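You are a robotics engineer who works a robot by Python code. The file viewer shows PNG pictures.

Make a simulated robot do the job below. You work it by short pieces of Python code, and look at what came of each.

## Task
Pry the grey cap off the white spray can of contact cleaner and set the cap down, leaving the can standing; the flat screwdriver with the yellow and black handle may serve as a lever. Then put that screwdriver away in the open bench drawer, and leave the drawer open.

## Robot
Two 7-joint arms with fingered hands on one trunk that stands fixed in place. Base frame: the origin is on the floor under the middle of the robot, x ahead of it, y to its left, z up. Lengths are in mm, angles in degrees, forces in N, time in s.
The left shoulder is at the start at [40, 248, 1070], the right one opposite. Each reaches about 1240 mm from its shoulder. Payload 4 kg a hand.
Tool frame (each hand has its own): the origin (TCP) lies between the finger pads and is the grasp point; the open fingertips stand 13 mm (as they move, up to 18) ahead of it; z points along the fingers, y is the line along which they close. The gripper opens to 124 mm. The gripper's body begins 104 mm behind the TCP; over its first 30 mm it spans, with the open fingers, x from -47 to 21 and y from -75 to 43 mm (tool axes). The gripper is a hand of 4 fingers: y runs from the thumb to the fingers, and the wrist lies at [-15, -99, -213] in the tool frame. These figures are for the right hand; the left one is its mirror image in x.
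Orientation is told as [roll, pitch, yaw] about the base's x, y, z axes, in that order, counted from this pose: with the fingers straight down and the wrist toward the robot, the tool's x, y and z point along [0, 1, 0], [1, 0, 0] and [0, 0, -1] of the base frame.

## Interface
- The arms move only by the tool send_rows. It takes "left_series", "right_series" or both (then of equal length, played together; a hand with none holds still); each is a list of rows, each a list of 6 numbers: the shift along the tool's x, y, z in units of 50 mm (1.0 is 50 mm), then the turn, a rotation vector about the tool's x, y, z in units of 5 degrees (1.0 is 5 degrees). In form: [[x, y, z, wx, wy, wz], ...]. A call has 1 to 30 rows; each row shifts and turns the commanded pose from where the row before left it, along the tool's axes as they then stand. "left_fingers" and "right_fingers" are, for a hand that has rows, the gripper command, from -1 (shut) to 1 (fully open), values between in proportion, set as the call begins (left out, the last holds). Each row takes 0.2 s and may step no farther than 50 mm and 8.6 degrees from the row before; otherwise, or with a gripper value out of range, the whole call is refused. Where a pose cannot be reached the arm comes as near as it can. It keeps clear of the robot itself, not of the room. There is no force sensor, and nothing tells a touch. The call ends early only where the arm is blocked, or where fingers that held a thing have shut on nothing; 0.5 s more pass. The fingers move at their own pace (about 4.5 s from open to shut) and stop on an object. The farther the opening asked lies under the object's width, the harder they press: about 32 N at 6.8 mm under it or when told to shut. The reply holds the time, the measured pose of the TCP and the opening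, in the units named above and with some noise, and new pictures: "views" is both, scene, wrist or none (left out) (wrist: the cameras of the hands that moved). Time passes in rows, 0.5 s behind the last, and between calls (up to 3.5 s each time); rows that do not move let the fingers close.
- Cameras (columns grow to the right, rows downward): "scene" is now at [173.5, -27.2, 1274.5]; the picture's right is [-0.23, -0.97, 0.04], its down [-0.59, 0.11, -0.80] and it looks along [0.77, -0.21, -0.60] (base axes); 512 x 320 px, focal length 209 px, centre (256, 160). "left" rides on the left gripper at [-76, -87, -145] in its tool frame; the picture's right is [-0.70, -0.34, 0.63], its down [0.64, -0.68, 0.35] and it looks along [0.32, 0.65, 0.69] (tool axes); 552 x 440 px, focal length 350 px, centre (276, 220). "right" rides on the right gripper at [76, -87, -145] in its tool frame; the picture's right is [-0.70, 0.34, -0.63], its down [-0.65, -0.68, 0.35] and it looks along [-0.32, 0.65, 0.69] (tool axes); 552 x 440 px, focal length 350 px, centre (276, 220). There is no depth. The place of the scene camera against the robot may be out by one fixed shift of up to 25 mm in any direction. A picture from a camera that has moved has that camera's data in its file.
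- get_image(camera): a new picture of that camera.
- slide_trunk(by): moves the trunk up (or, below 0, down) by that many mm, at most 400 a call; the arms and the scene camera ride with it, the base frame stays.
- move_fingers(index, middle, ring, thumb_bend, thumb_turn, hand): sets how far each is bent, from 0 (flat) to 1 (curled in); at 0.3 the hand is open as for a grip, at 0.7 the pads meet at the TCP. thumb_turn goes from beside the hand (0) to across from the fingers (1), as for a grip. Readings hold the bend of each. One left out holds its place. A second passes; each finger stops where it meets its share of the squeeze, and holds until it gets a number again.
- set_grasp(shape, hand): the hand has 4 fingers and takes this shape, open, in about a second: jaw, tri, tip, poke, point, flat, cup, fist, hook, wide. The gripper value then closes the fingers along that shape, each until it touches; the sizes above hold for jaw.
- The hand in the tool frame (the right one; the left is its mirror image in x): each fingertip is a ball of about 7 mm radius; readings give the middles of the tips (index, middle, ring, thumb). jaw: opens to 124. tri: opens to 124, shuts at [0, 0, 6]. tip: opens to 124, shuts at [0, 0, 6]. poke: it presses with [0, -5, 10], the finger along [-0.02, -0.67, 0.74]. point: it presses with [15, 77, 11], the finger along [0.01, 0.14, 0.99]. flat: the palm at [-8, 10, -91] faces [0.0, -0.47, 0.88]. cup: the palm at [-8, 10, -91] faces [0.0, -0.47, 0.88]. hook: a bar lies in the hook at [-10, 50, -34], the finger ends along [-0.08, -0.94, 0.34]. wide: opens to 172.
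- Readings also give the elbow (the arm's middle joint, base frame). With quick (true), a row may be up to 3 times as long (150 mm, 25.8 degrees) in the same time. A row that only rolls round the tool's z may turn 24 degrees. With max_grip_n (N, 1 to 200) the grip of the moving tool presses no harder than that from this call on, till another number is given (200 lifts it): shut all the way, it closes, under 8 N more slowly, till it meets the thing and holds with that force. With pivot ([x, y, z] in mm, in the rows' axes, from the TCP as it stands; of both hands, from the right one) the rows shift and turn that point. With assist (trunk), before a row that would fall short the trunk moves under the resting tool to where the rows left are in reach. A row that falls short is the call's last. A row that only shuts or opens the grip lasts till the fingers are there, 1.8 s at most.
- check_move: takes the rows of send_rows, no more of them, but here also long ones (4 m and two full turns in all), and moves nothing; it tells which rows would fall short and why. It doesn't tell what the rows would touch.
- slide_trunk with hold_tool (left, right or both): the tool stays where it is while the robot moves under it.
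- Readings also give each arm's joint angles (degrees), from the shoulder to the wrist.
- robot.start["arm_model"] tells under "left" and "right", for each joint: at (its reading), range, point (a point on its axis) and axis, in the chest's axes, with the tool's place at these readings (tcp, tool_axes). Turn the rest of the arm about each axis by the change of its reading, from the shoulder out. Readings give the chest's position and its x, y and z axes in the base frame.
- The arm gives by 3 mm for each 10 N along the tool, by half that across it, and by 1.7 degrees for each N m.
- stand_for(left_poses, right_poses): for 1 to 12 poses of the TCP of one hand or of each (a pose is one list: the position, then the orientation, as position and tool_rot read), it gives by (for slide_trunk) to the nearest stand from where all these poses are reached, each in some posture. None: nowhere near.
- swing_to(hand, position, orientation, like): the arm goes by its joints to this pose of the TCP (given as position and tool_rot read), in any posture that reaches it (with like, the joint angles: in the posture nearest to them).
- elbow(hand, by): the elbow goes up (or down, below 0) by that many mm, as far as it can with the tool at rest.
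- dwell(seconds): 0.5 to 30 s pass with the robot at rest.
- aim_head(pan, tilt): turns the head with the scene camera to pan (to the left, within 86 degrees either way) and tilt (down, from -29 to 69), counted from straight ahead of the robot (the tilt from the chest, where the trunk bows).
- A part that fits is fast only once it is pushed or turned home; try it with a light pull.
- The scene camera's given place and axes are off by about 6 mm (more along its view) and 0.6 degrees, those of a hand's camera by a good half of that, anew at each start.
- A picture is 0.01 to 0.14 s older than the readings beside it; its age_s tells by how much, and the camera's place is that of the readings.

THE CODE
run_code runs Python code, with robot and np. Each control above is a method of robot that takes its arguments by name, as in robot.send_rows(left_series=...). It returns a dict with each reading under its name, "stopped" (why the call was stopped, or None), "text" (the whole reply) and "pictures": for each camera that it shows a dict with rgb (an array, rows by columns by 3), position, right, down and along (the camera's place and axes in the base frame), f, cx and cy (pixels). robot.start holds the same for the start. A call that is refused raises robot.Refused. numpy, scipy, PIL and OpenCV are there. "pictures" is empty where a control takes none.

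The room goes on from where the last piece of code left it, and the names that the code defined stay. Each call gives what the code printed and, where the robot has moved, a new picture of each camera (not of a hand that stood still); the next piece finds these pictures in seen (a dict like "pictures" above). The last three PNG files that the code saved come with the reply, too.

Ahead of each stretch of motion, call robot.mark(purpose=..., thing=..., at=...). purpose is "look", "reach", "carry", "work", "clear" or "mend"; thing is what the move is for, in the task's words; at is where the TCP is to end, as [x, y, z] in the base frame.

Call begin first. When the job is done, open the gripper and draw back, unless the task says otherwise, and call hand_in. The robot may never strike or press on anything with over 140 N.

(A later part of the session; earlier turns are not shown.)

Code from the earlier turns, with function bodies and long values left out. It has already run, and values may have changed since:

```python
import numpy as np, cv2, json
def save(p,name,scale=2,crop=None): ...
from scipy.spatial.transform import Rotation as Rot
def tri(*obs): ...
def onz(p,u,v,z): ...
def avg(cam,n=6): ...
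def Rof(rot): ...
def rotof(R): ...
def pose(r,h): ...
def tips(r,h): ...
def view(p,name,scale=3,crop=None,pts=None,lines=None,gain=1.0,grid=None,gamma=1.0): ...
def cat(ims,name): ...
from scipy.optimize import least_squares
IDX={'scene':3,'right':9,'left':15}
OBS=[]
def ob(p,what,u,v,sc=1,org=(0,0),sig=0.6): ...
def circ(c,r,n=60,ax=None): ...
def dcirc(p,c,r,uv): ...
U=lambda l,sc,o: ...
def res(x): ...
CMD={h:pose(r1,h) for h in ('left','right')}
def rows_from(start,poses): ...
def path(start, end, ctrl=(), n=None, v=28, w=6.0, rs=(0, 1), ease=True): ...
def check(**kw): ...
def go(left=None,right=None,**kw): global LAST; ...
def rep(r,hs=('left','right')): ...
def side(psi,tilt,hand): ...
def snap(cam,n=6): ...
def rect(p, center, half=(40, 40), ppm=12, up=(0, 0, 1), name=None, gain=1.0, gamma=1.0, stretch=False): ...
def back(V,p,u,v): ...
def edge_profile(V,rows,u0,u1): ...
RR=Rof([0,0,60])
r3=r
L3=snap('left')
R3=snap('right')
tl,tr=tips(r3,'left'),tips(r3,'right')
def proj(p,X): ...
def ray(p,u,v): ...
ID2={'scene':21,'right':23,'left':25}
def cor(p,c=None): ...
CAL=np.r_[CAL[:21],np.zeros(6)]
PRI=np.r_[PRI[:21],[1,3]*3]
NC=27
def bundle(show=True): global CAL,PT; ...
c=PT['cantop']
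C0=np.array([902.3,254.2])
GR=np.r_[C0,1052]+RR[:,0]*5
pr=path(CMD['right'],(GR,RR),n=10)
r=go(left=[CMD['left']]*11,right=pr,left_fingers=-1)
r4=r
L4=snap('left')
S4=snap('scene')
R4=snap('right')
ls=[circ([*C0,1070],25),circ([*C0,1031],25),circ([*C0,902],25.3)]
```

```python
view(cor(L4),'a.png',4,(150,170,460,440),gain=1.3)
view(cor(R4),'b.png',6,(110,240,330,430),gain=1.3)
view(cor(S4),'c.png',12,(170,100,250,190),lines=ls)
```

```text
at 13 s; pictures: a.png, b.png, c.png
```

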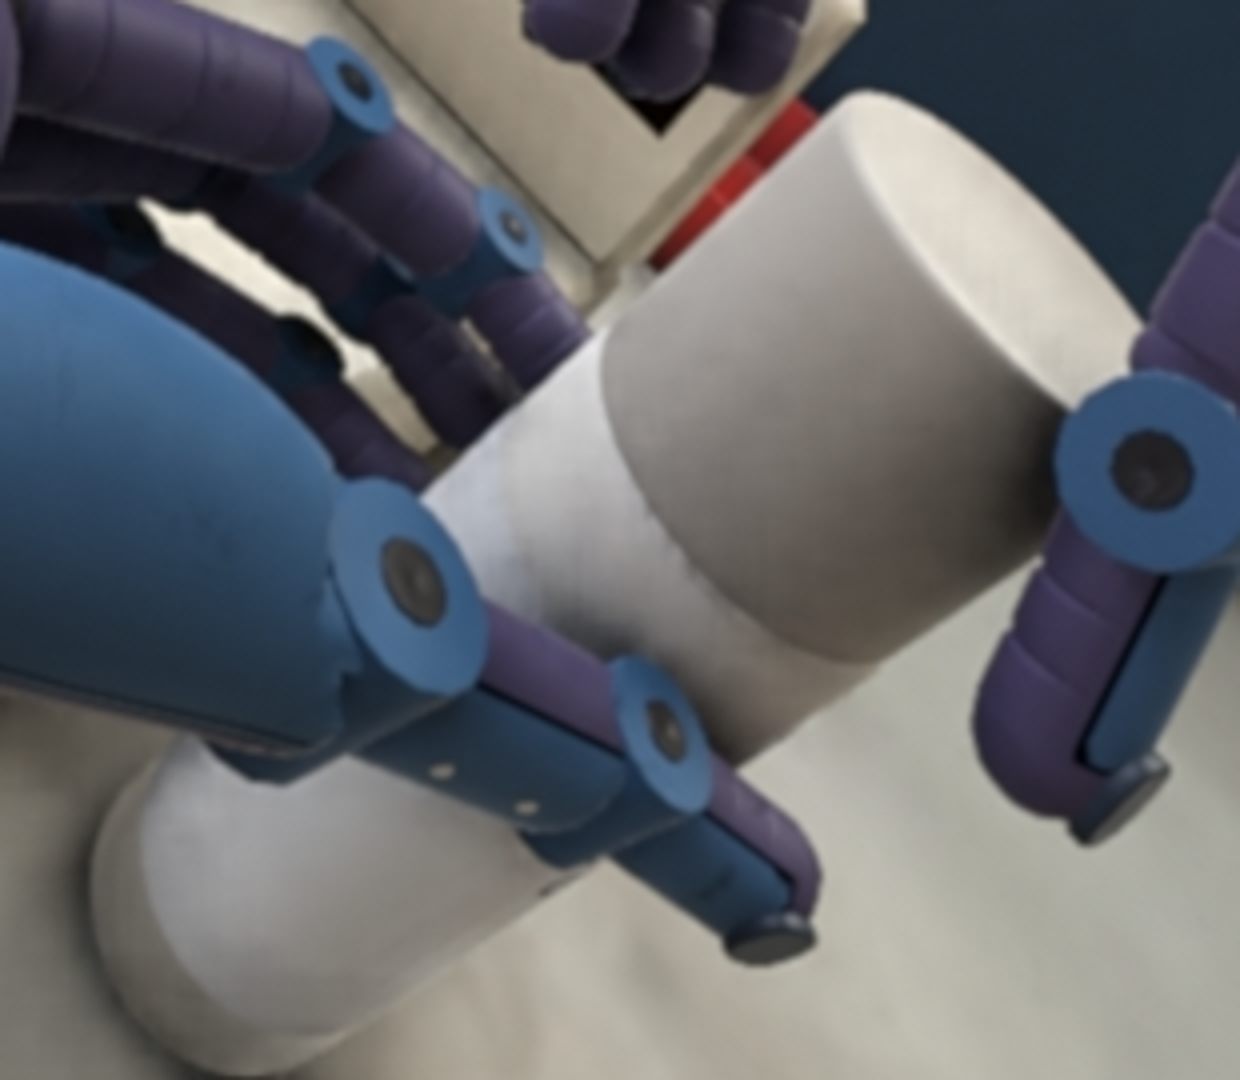

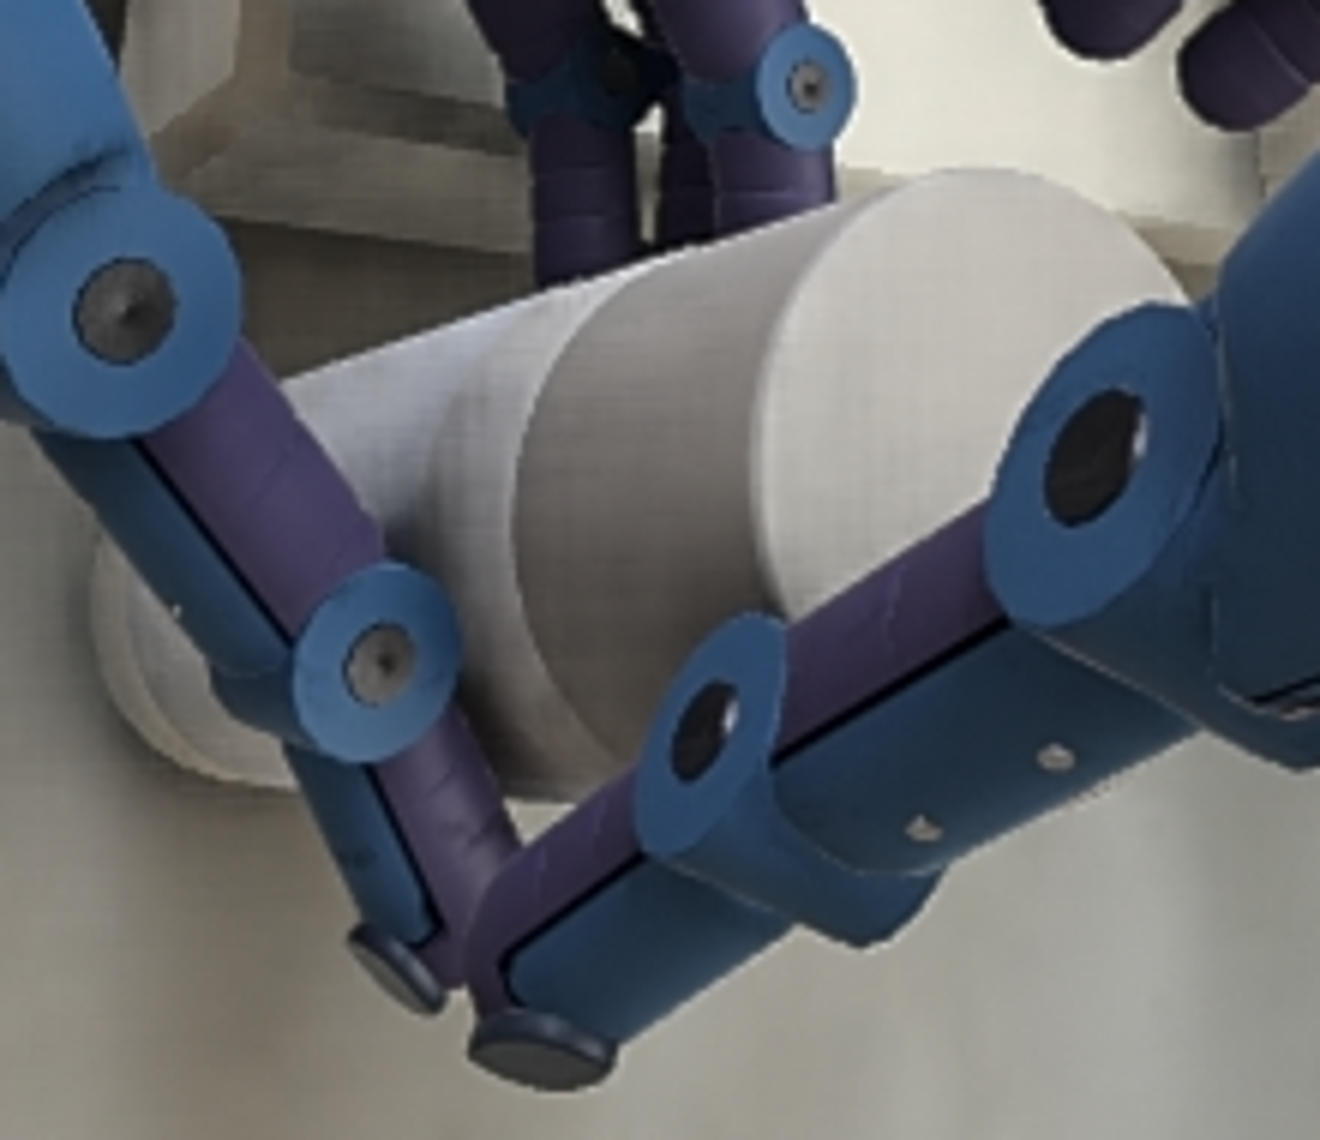

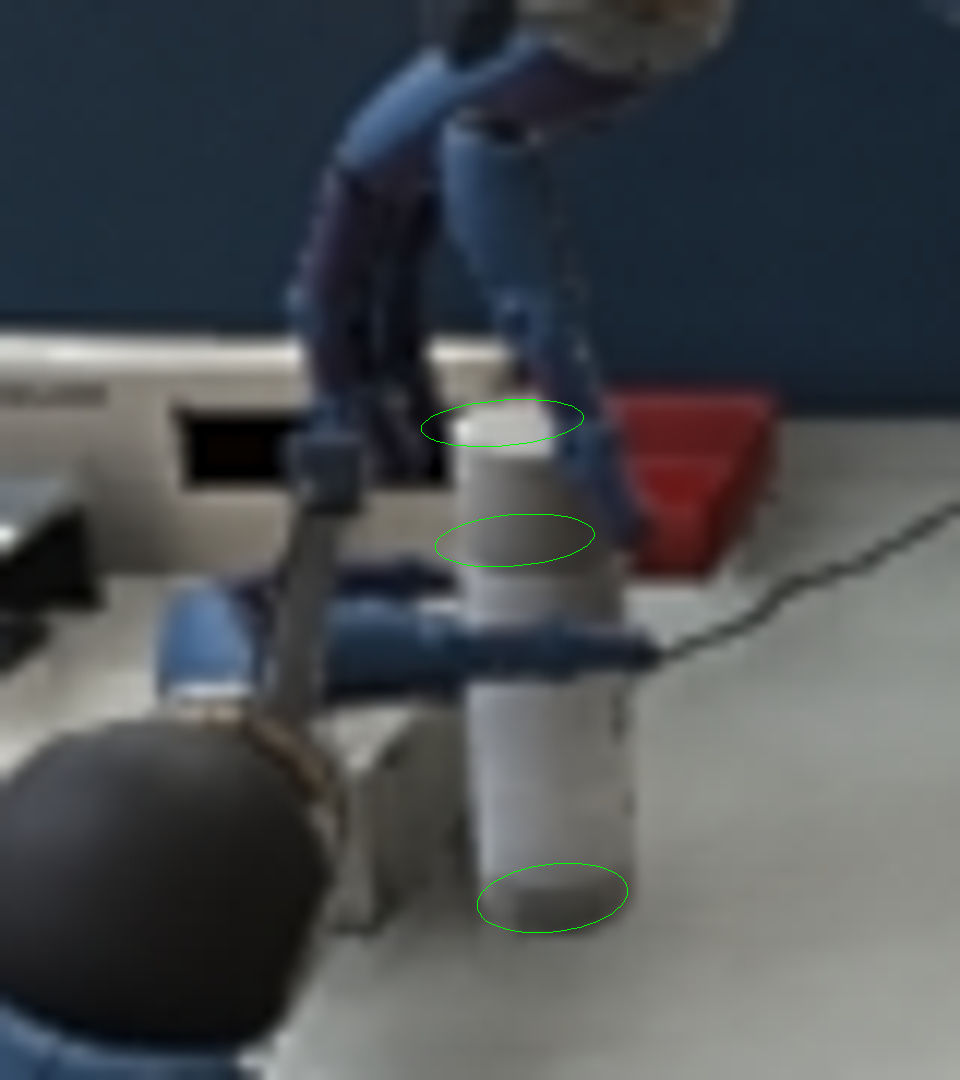

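```python
def dpoly(q,uv):
    uv=np.atleast_2d(uv);a=q[:-1];b=q[1:];ab=b-a
    out=[]
    for w in uv:
        t=np.clip(((w-a)*ab).sum(1)/((ab*ab).sum(1)+1e-12),0,1);e=w-(a+t[:,None]*ab);dd=np.linalg.norm(e,axis=1);i=dd.argmin()
        out.append(dd[i]*np.sign(ab[i,0]*e[i,1]-ab[i,1]*e[i,0]))
    return np.array(out)
def fitcan(circs,sils,x0):
    # x: top centre(3), tilt(2), r, hcap, H
    def res(x):
        ax=np.array([x[3],x[4],100.]);ax/=np.linalg.norm(ax);out=[[(x[5]-25)/0.5,(x[6]-39)/1,(x[7]-168)/2]]
        for p,k,uv in circs:
            c=x[:3]-ax*[0,x[6],x[7]][k];out.append(dpoly(proj(p,circ(c,x[5]-(0.3 if k!=1 else 0),120,ax)),uv))
        for p,uv in sils:
            for w in uv:
                o,d=ray(p,*w);n=np.cross(d,ax);n/=np.linalg.norm(n);out.append([(abs(n@(o-x[:3]))-x[5])*p['f']/np.linalg.norm(o-x[:3])])
        return np.concatenate(out)
    f=least_squares(res,x0);x=f.x;ax=np.array([x[3],x[4],100.]);ax/=np.linalg.norm(ax)
    print(x,'rms',np.sqrt(np.mean(f.fun**2)),'tilt',np.degrees(np.arccos(ax[2])),'base',x[:3]-ax*x[7])
    return x[:3],ax,x
oL=(150,170);oR=(110,240);l,rr=cor(L4),cor(R4)
T4,A4,x4=fitcan([(l,0,U([(868,90),(950,130),(1050,215),(1130,305),(858,170),(930,275),(1030,380)],4,oL)),
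 (l,1,U([(602,370),(630,475),(700,570),(790,640),(850,662)],4,oL)),
 (l,2,U([(90,890),(110,970),(170,1050),(240,1077)],4,oL)),
 (rr,0,U([(980,168),(1100,208),(1180,290),(830,235),(770,340),(750,470),(770,590)],6,oR)),
 (rr,1,U([(590,320),(530,420),(512,530),(540,660),(600,755)],6,oR)),
 (rr,2,U([(90,600),(115,695),(190,772)],6,oR))],
 [(l,U([(430,490),(580,345),(680,253),(820,120),(1030,560),(900,650),(760,755),(560,890)],4,oL)),(rr,U([(300,378),(520,297),(700,245),(820,207),(540,800)],6,oR))],
 np.array([890,243,1070,-5,-5,25,39,168.]))
pL,RLm=pose(r4,'left');c=T4-A4*(T4[2]-1001)/A4[2];print('in left tool',RLm.T@(c-pL),RLm.T@A4)
pR,RRm=pose(r4,'right');print('top in right tool',RRm.T@(T4-pR))
```

```text
[ 894.11  241.4  1071.11   -2.83   -5.74   25.45   39.1   164.63] rms 0.6600126742577687 tilt 3.6588160986600955 base [898.76 250.82 906.81]
in left tool [  0.57 -10.34   3.01] [-0.98 -0.06 -0.17]
top in right tool [ -5.82 -12.87 -18.06]
at 13 s; pictures: none, as the robot has not moved
```

```python
def about(P,piv,rv,shift=(0,0,0)):
    Q=Rot.from_rotvec(rv).as_matrix();return (np.array(piv)+Q@(P[0]-piv)+shift,Q@P[1])
base=T4-A4*168
rv=np.cross(A4,[0,0,1.]);dirn=np.r_[A4[:2]/np.linalg.norm(A4[:2]),0]
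piv=base+25*dirn
EL=about(CMD['left'],piv,rv);T5=about((T4,np.eye(3)),piv,rv)[0];print(EL[0],T5)
GR=np.r_[T5[:2],1051]+RR[:,0]*5+RR[:,1]*3
robot.mark(purpose='reach',thing='grey cap',at=[float(x) for x in GR])
r=go(left=path(CMD['left'],EL,n=4),right=path(CMD['right'],(GR,RR),n=4));r5=r
L5=snap('left');R5=snap('right')
def canlines(T,A=np.array([0,0,1.])):return [circ(T,25.2,ax=A),circ(T-39*A,25.4,ax=A),circ(T-166*A,25.2,ax=A)]
ls=canlines(T5)
view(cor(L5),'a.png',2,lines=ls,gain=1.2)
view(cor(R5),'b.png',2,lines=ls,gain=1.2)
```

```text
[902.26 261.82 998.89] [ 898.82  250.96 1069.86]
left t 14.5 pos [ 902.4  261.  1001.9] rot [-80.3, 3.4, 59.9] err [ 0.14 -0.82  3.01] [ 0.18 -0.18 -0.09] w 60.3 stopped None
   bend [0.6, 0.6, 0.61, 0.42, 1.0] tips [[-9.1, 21.5, 5.2], [8.7, 23.7, 3.5], [25.9, 22.9, 1.0], [0.8, -41.1, 7.4]] 
   q [43.3, 18.3, -10.4, 111.5, -1.3, -65.9, 108.7] elbow [352.7, 404.8, 685.7] chest [6.4, 1.9, 1073.6]
right t 14.5 pos [ 893.7  254.9 1051.2] rot [0.0, 0.2, 59.9] err [-2.29 -1.16  0.2 ] [-0.17  0.1  -0.1 ] w 89.6 stopped None
   bend [0.41, 0.41, 0.41, 0.42, 0.99] tips [[8.3, 52.1, 5.1], [-9.3, 52.4, 5.0], [-25.4, 53.1, -0.2], [0.0, -53.5, 5.6]] 
   q [109.8, -0.9, -84.8, 52.6, 99.7, -63.9, -6.0] elbow [546.0, -206.5, 1179.1] chest [6.4, 1.9, 1073.6]
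at 15 s; pictures: scene, left, a.png, b.png
```

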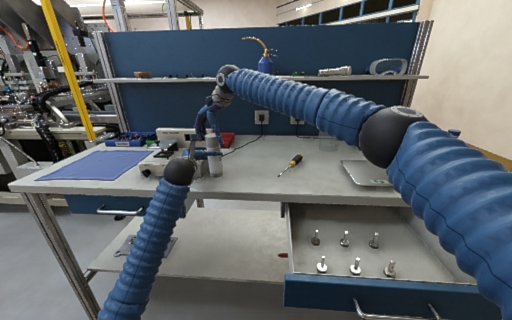

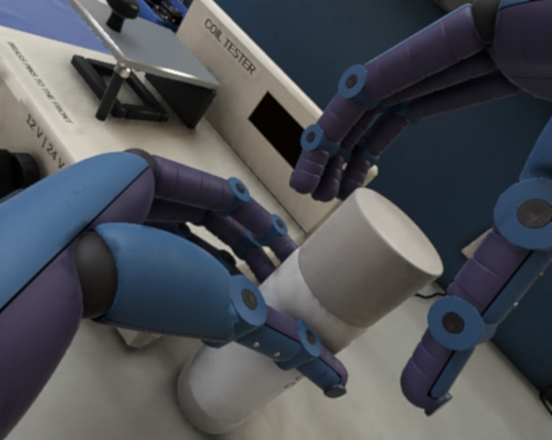

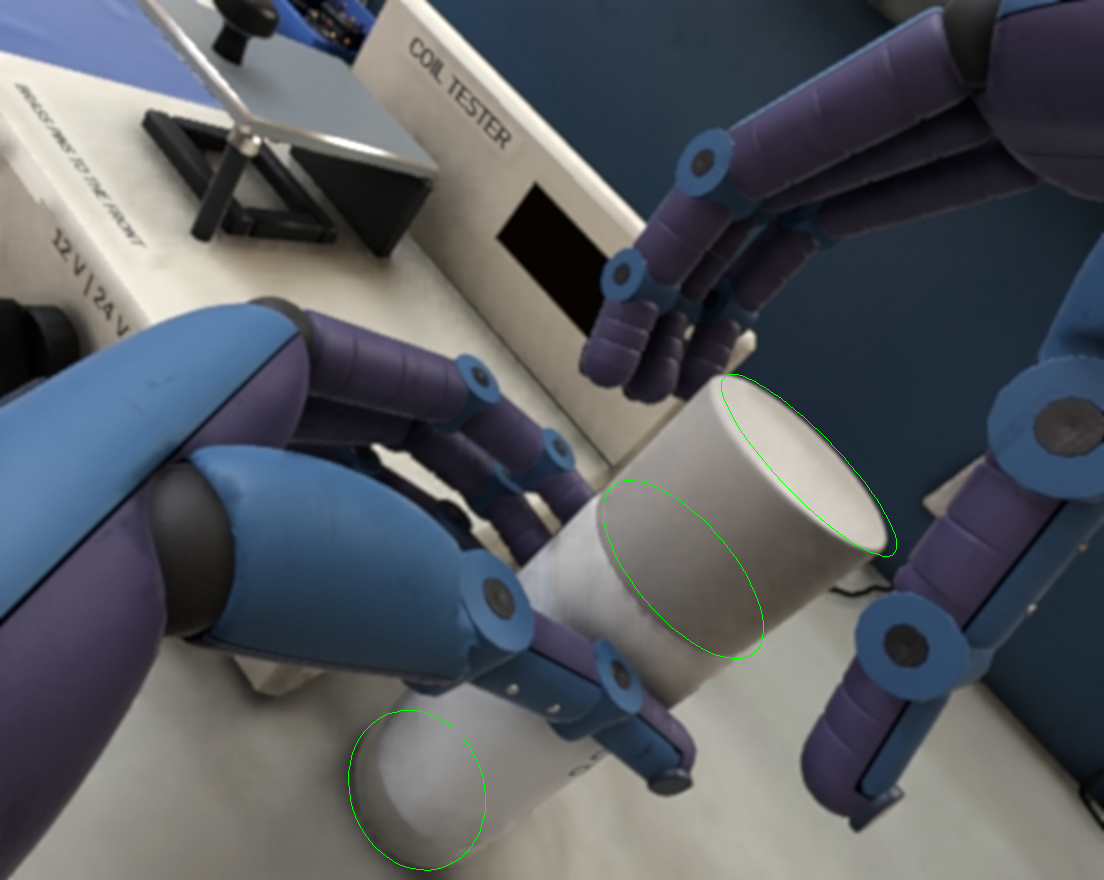

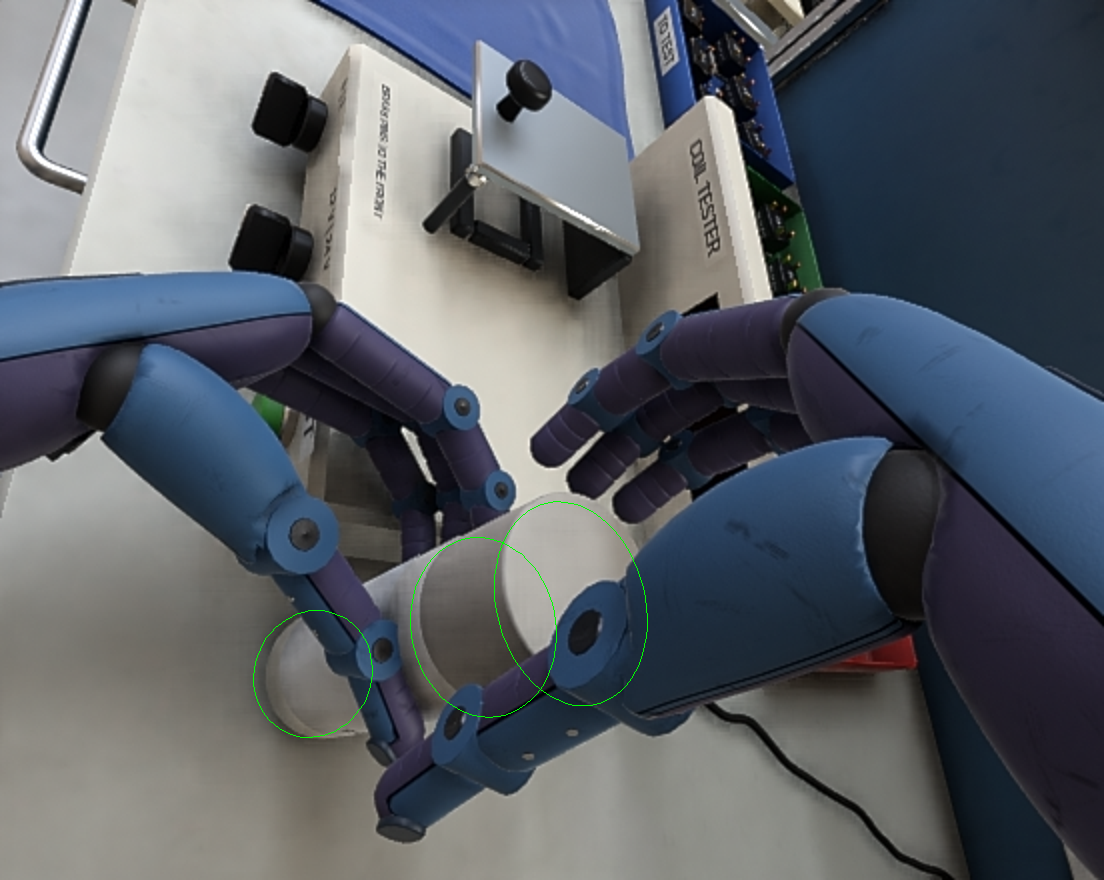

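```python
GR=CMD['right'][0]+RR[:,1]*3-RR[:,0]*1.5
robot.mark(purpose='reach',thing='grey cap',at=[float(x) for x in GR])
pr=path(CMD['right'],(GR,RR),n=3)
r=go(right=pr+[pr[-1]]*11,right_fingers=-1);r6=r;rep(r,['left'])
L6=snap('left');R6=snap('right')
view(cor(L6),'a.png',2,lines=ls,gain=1.2)
view(cor(R6),'b.png',2,lines=ls,gain=1.2)
```

```text
right t 19.3 pos [ 897.2  257.5 1054.3] rot [0.0, -0.1, 59.9] err [-1.59 -0.41  3.3 ] [ 0.09 -0.05 -0.1 ] w 66.4 stopped None
   bend [0.58, 0.54, 0.57, 0.42, 1.0] tips [[8.5, 24.9, 4.0], [-9.9, 31.5, 4.7], [-25.9, 26.5, 0.6], [-0.4, -35.5, 9.0]] 
   q [109.8, -1.5, -84.6, 51.5, 99.7, -64.0, -6.4] elbow [545.6, -198.9, 1179.8] chest [5.9, 1.8, 1073.7]
left t 19.3 pos [ 903.3  262.2 1003.7] rot [-80.4, 3.3, 60.1] err [1.04 0.38 4.81] [ 0.22 -0.31  0.12] w 61.1 stopped None
   bend [0.6, 0.6, 0.61, 0.42, 1.0] tips [[-5.4, 22.9, 5.5], [8.7, 23.7, 3.5], [25.1, 21.7, -0.1], [0.5, -40.4, 7.9]] 
   q [43.4, 18.1, -10.4, 111.3, -1.8, -65.8, 108.9] elbow [358.3, 403.3, 684.8] chest [5.9, 1.8, 1073.7]
at 19 s; pictures: scene, right, a.png, b.png
```

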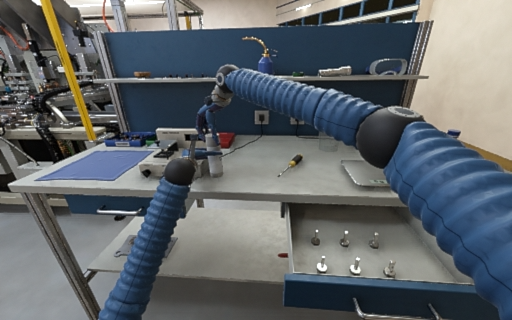

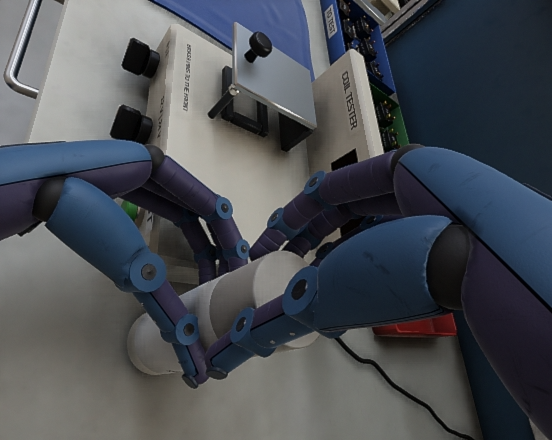

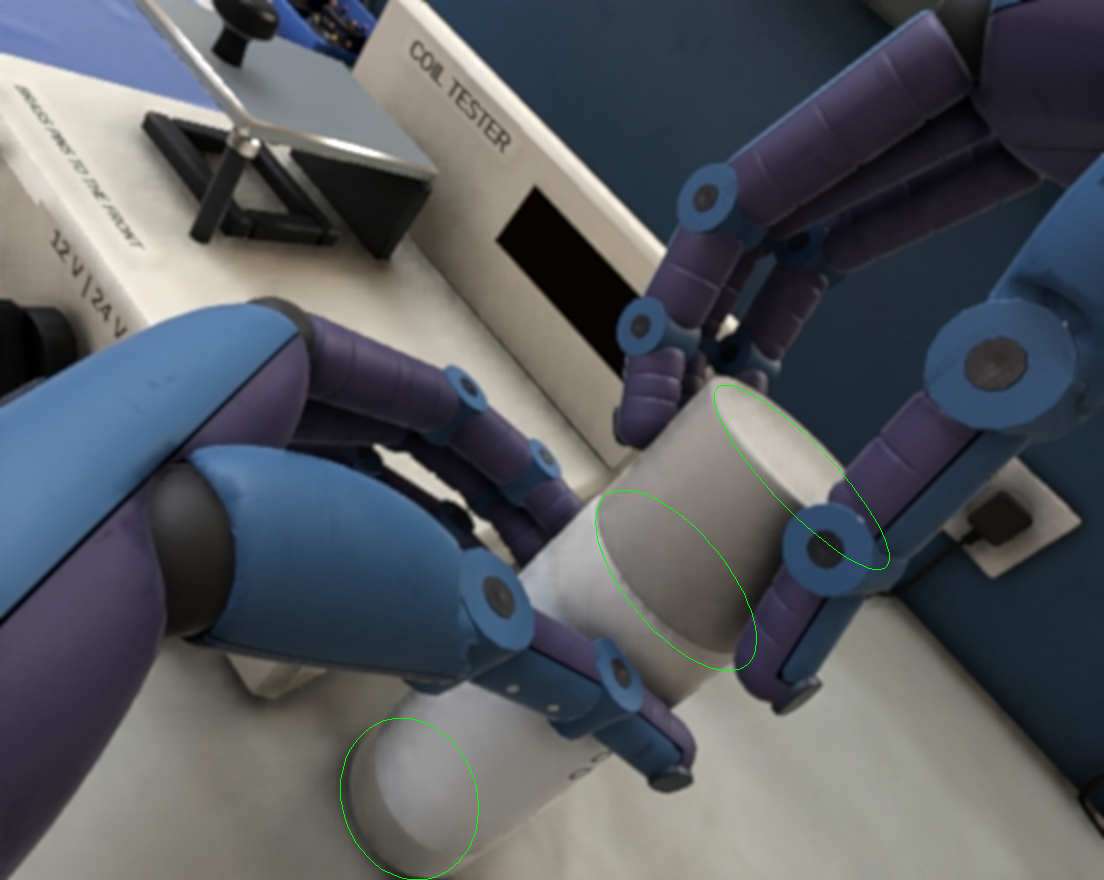

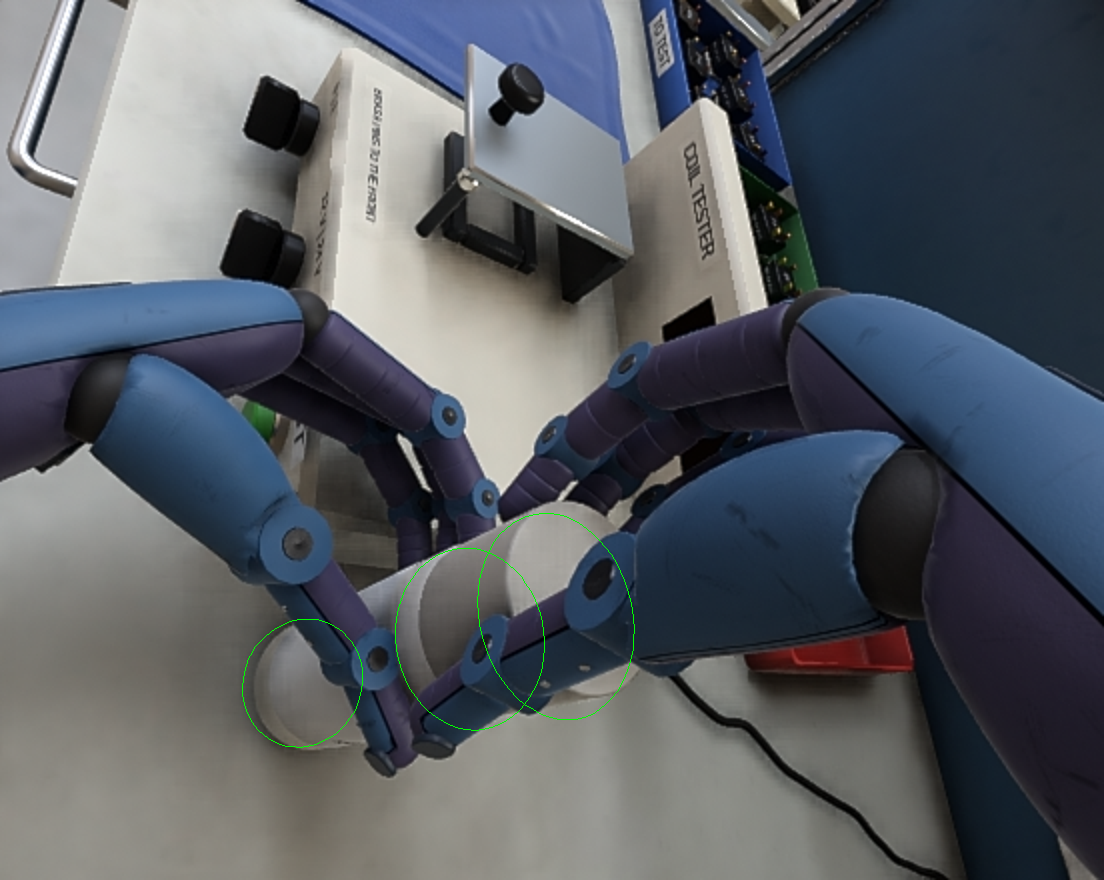

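```python
CC=np.array([901.5,254,1031.])
piv=CC-25*RR[:,1]
rv=np.cross([0,0,1.],-RR[:,1])*np.radians(4)
G0=CMD['right']
E=about(G0,piv,rv,(0,0,12))
robot.mark(purpose='work',thing='grey cap',at=[float(x) for x in E[0]])
r=go(right=path(G0,E,n=8,ease=False));r7=r;rep(r,['left'])
L7=snap('left');R7=snap('right')
view(cor(L7),'a.png',2,lines=ls,gain=1.2)
view(cor(R7),'b.png',2,lines=ls,gain=1.2)
```

```text
right t 21.5 pos [ 895.8  256.2 1067.5] rot [-0.2, -4.1, 59.8] err [-2.26 -0.44  2.66] [-0.01 -0.22 -0.21] w 65.1 stopped None
   bend [0.58, 0.53, 0.56, 0.49, 1.0] tips [[8.2, 25.1, 5.1], [-9.0, 33.0, 5.4], [-25.6, 28.4, 1.5], [-0.5, -34.1, 8.7]] 
   q [109.6, 0.7, -83.4, 55.1, 98.5, -60.7, -4.8] elbow [548.6, -217.8, 1179.0] chest [6.2, 1.9, 1073.7]
left t 21.5 pos [ 901.9  263.4 1001.2] rot [-80.3, 3.7, 59.9] err [-0.36  1.58  2.31] [-0.07 -0.03 -0.09] w 59.3 stopped None
   bend [0.6, 0.6, 0.61, 0.46, 1.0] tips [[-9.9, 21.2, 5.2], [10.2, 22.1, 3.3], [24.9, 20.9, 0.3], [2.9, -39.5, 7.5]] 
   q [43.3, 18.2, -10.3, 111.4, -1.3, -66.0, 108.9] elbow [354.7, 403.2, 682.6] chest [6.2, 1.9, 1073.7]
at 22 s; pictures: scene, right, a.png, b.png
```

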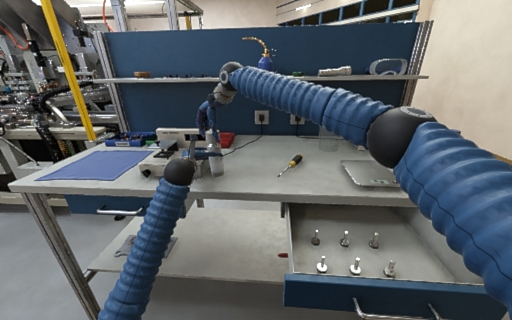

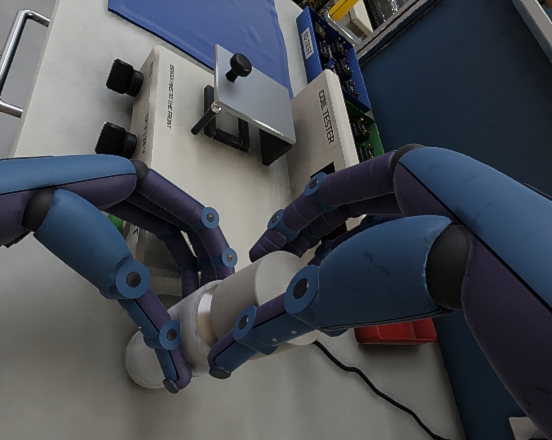

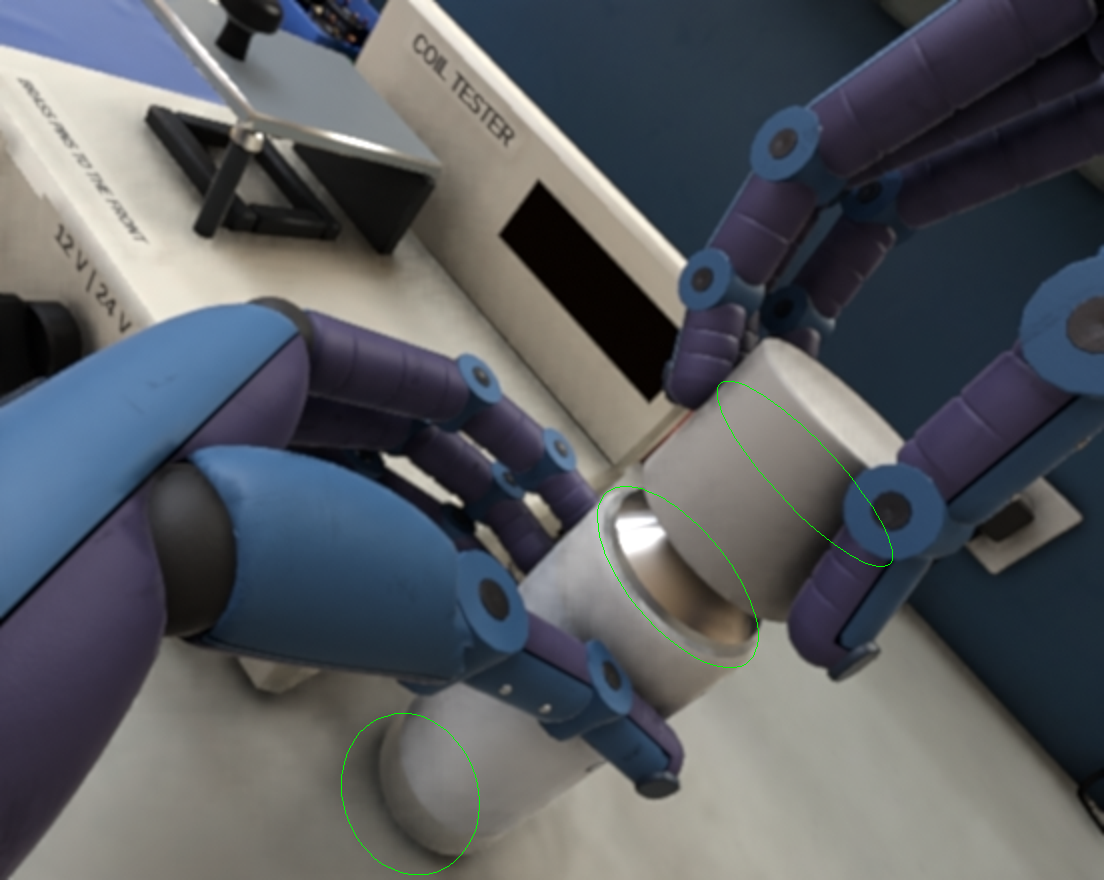

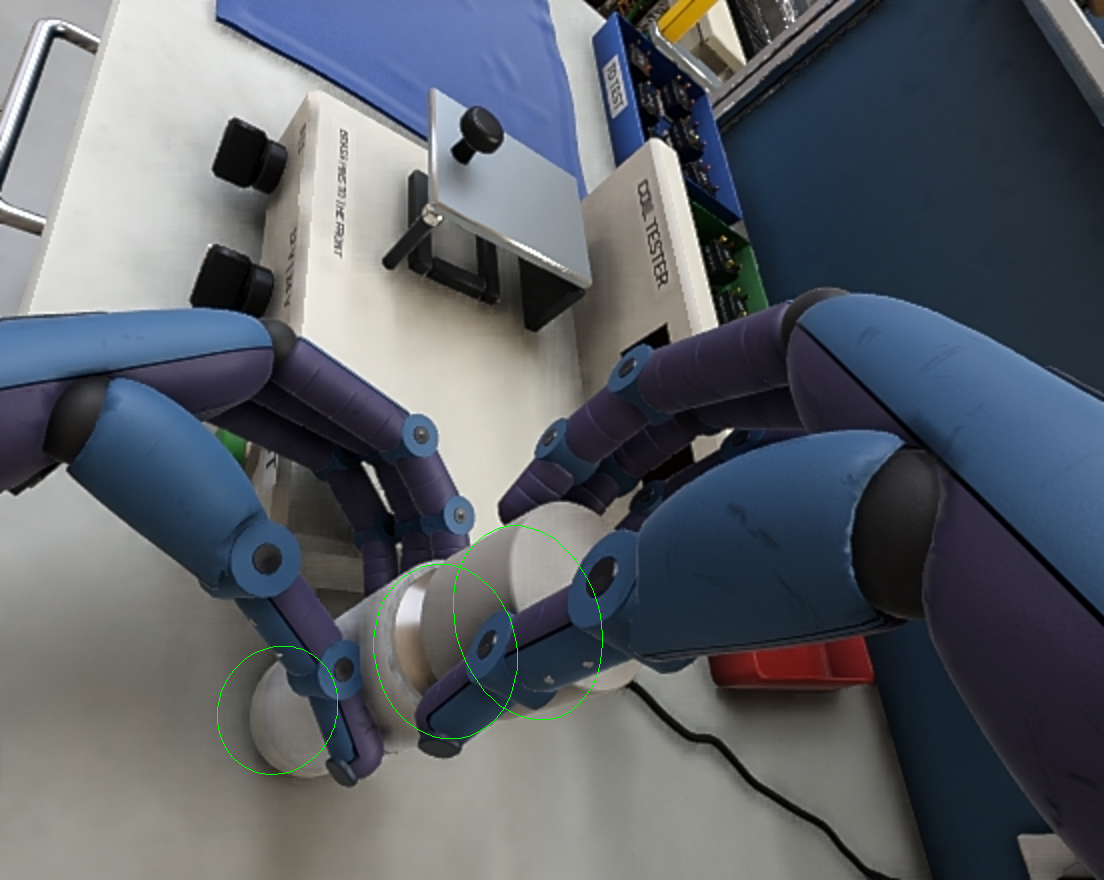

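```python
robot.mark(purpose='carry',thing='grey cap',at=[900.,110.,923.])
E=(CMD['right'][0]+[-2,0,55],RR)
r=go(right=path(CMD['right'],E,n=6));r8=r;rep(r,['left'])
L8=snap('left');R8=snap('right');S8=snap('scene')
view(cor(L8),'a.png',3,(150,40,552,440),gain=1.3)
view(cor(R8),'b.png',5,(80,220,340,430),gain=1.3)
view(cor(S8),'c.png',12,(170,100,250,190),lines=ls)
```

```text
right t 23.0 pos [ 895.9  256.2 1119.5] rot [-0.1, -0.4, 60.1] err [-0.16 -0.44 -0.34] [ 0.3  -0.29  0.1 ] w 65.1 stopped stopped in row 6 (left hand): the held thing left the tool; the commanded pose is now the measured one
   bend [0.58, 0.53, 0.56, 0.42, 1.0] tips [[7.4, 25.3, 4.8], [-9.0, 33.0, 5.4], [-25.6, 28.4, 1.5], [0.2, -33.4, 8.9]] 
   q [113.7, -2.9, -82.8, 47.5, 102.1, -67.7, -8.2] elbow [537.4, -183.4, 1210.5] chest [6.4, 2.7, 1073.0]
clock: 23.0
left_position: [902.1, 263.2, 1001.3]
left_tool_rot: [-80.4, 3.8, 59.9]
left_gripper_width: 19.9
left_shape: jaw
left_bend: [0.71, 0.66, 0.64, 0.6, 1.0]
left_fingertips: [[-7.5, 4.2, 4.1], [9.3, 13.9, 4.2], [25.7, 17.5, -0.2], [0.1, -21.6, 8.6]]
left_joint angles: [43.6, 18.1, -10.3, 111.5, -1.3, -66.2, 108.9]
left_elbow: [355.1, 406.7, 684.3]
right_position: [895.9, 256.2, 1119.5]
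right_tool_rot: [-0.1, -0.4, 60.1]
right_gripper_width: 65.1
right_shape: jaw
right_bend: [0.58, 0.53, 0.56, 0.42, 1.0]
right_fingertips: [[7.4, 25.3, 4.8], [-9.0, 33.0, 5.4], [-25.6, 28.4, 1.5], [0.2, -33.4, 8.9]]
right_joint angles: [113.7, -2.9, -82.8, 47.5, 102.1, -67.7, -8.2]
right_elbow: [537.4, -183.4, 1210.5]
right joints allow a turn about the tool's z of: [100.0, -30.0]
trunk travel left (down, up): [-232.0, 246.0]
chest position: [6.4, 2.7, 1073.0]
chest axes: [[0.9885, -0.0005, -0.1511], [0.0001, 1.0, -0.0026], [0.1511, 0.0025, 0.9885]]
head pan, tilt: [4.9, 15.1]
stopped in row 6 (left hand): the held thing left the tool; the commanded pose is now the measured one
left t 23.0 pos [ 902.1  263.2 1001.3] rot [-80.4, 3.8, 59.9] err [-0.16  1.38  2.41] [-0.21 -0.06 -0.08] w 19.9 stopped stopped in row 6 (left hand): the held thing left the tool; the commanded pose is now the measured one
   bend [0.71, 0.66, 0.64, 0.6, 1.0] tips [[-7.5, 4.2, 4.1], [9.3, 13.9, 4.2], [25.7, 17.5, -0.2], [0.1, -21.6, 8.6]] 
   q [43.6, 18.1, -10.3, 111.5, -1.3, -66.2, 108.9] elbow [355.1, 406.7, 684.3] chest [6.4, 2.7, 1073.0]
at 24 s; pictures: scene, right, left, a.png, b.png, c.png
```

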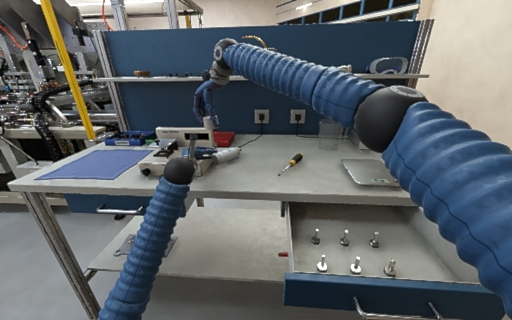

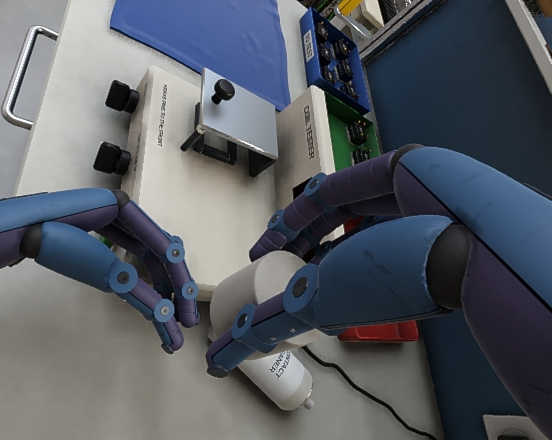

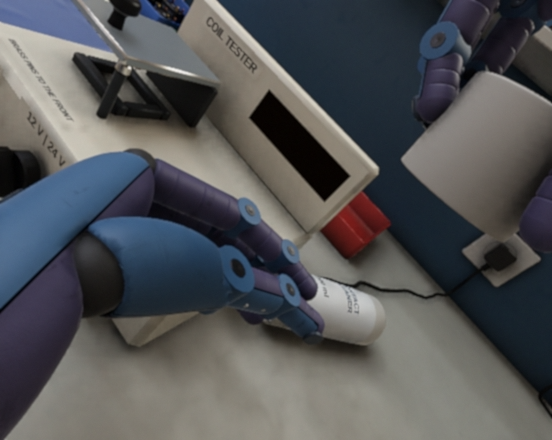

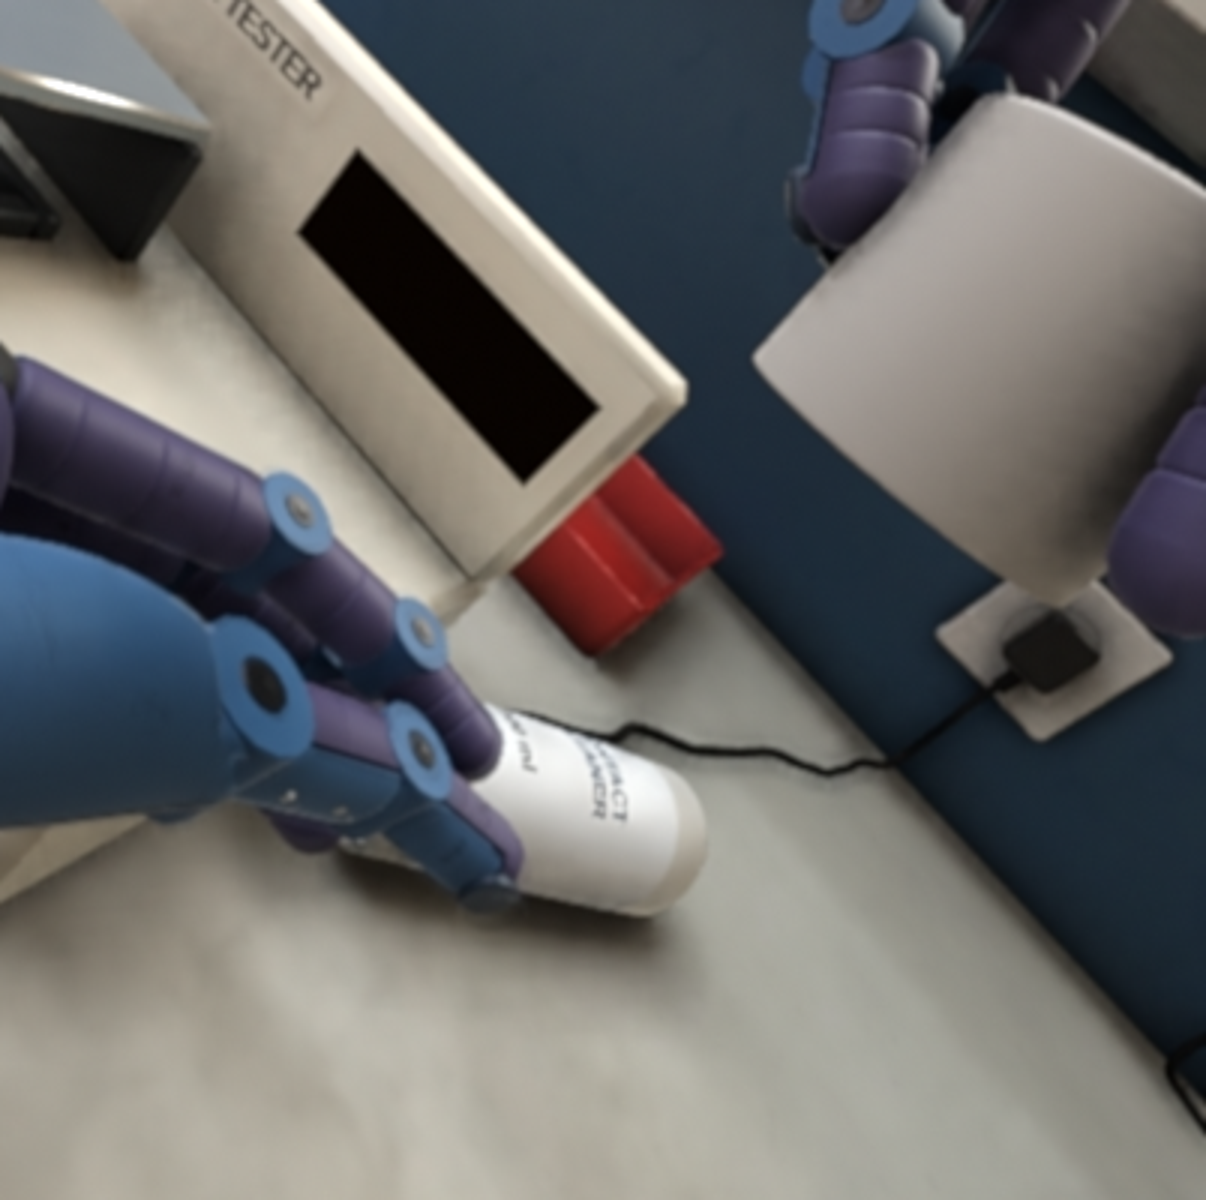

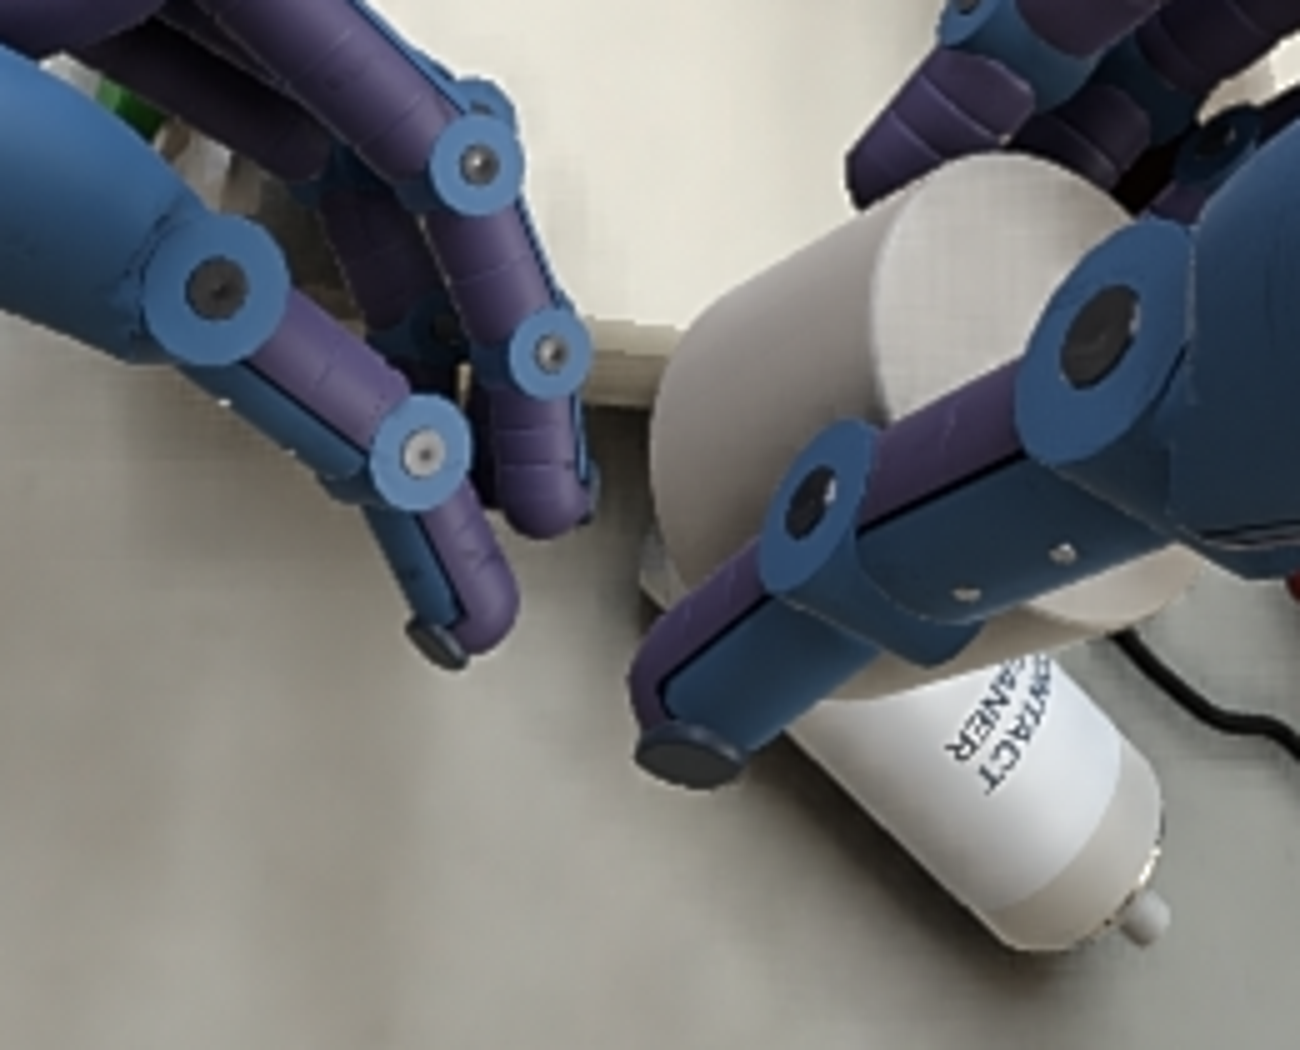

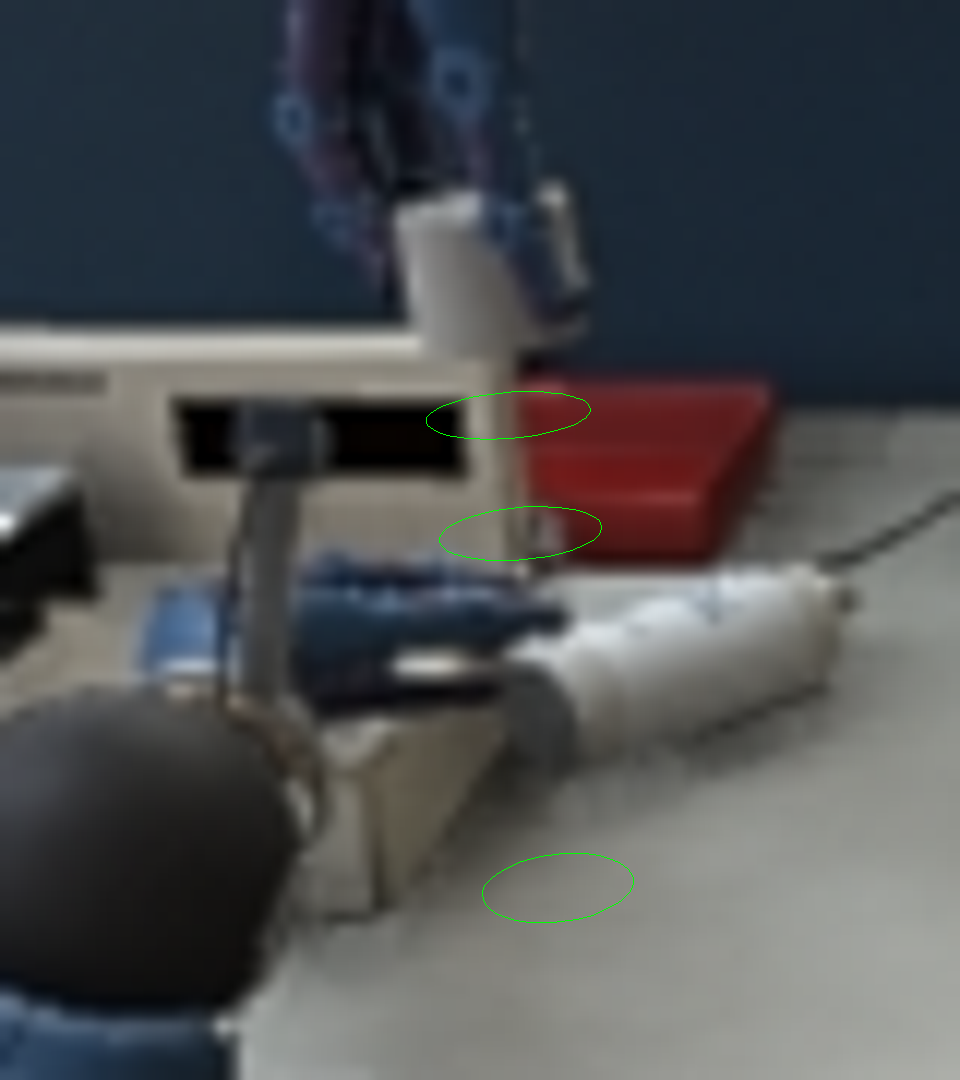

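```python
CMD['left']=pose(r8,'left');CMD['right']=pose(r8,'right')
L9=snap('left');R9=snap('right');S9=snap('scene')
print(np.abs(R9['rgb']-R8['rgb']).mean())
view(cor(L9),'a.png',3,(150,40,552,440),gain=1.3)
view(cor(R9),'b.png',6,(170,230,370,430),gain=1.3)
view(cor(S9),'c.png',12,(170,100,270,190))
```

```text
1.0004885814668423
at 24 s; pictures: a.png, b.png, c.png
```

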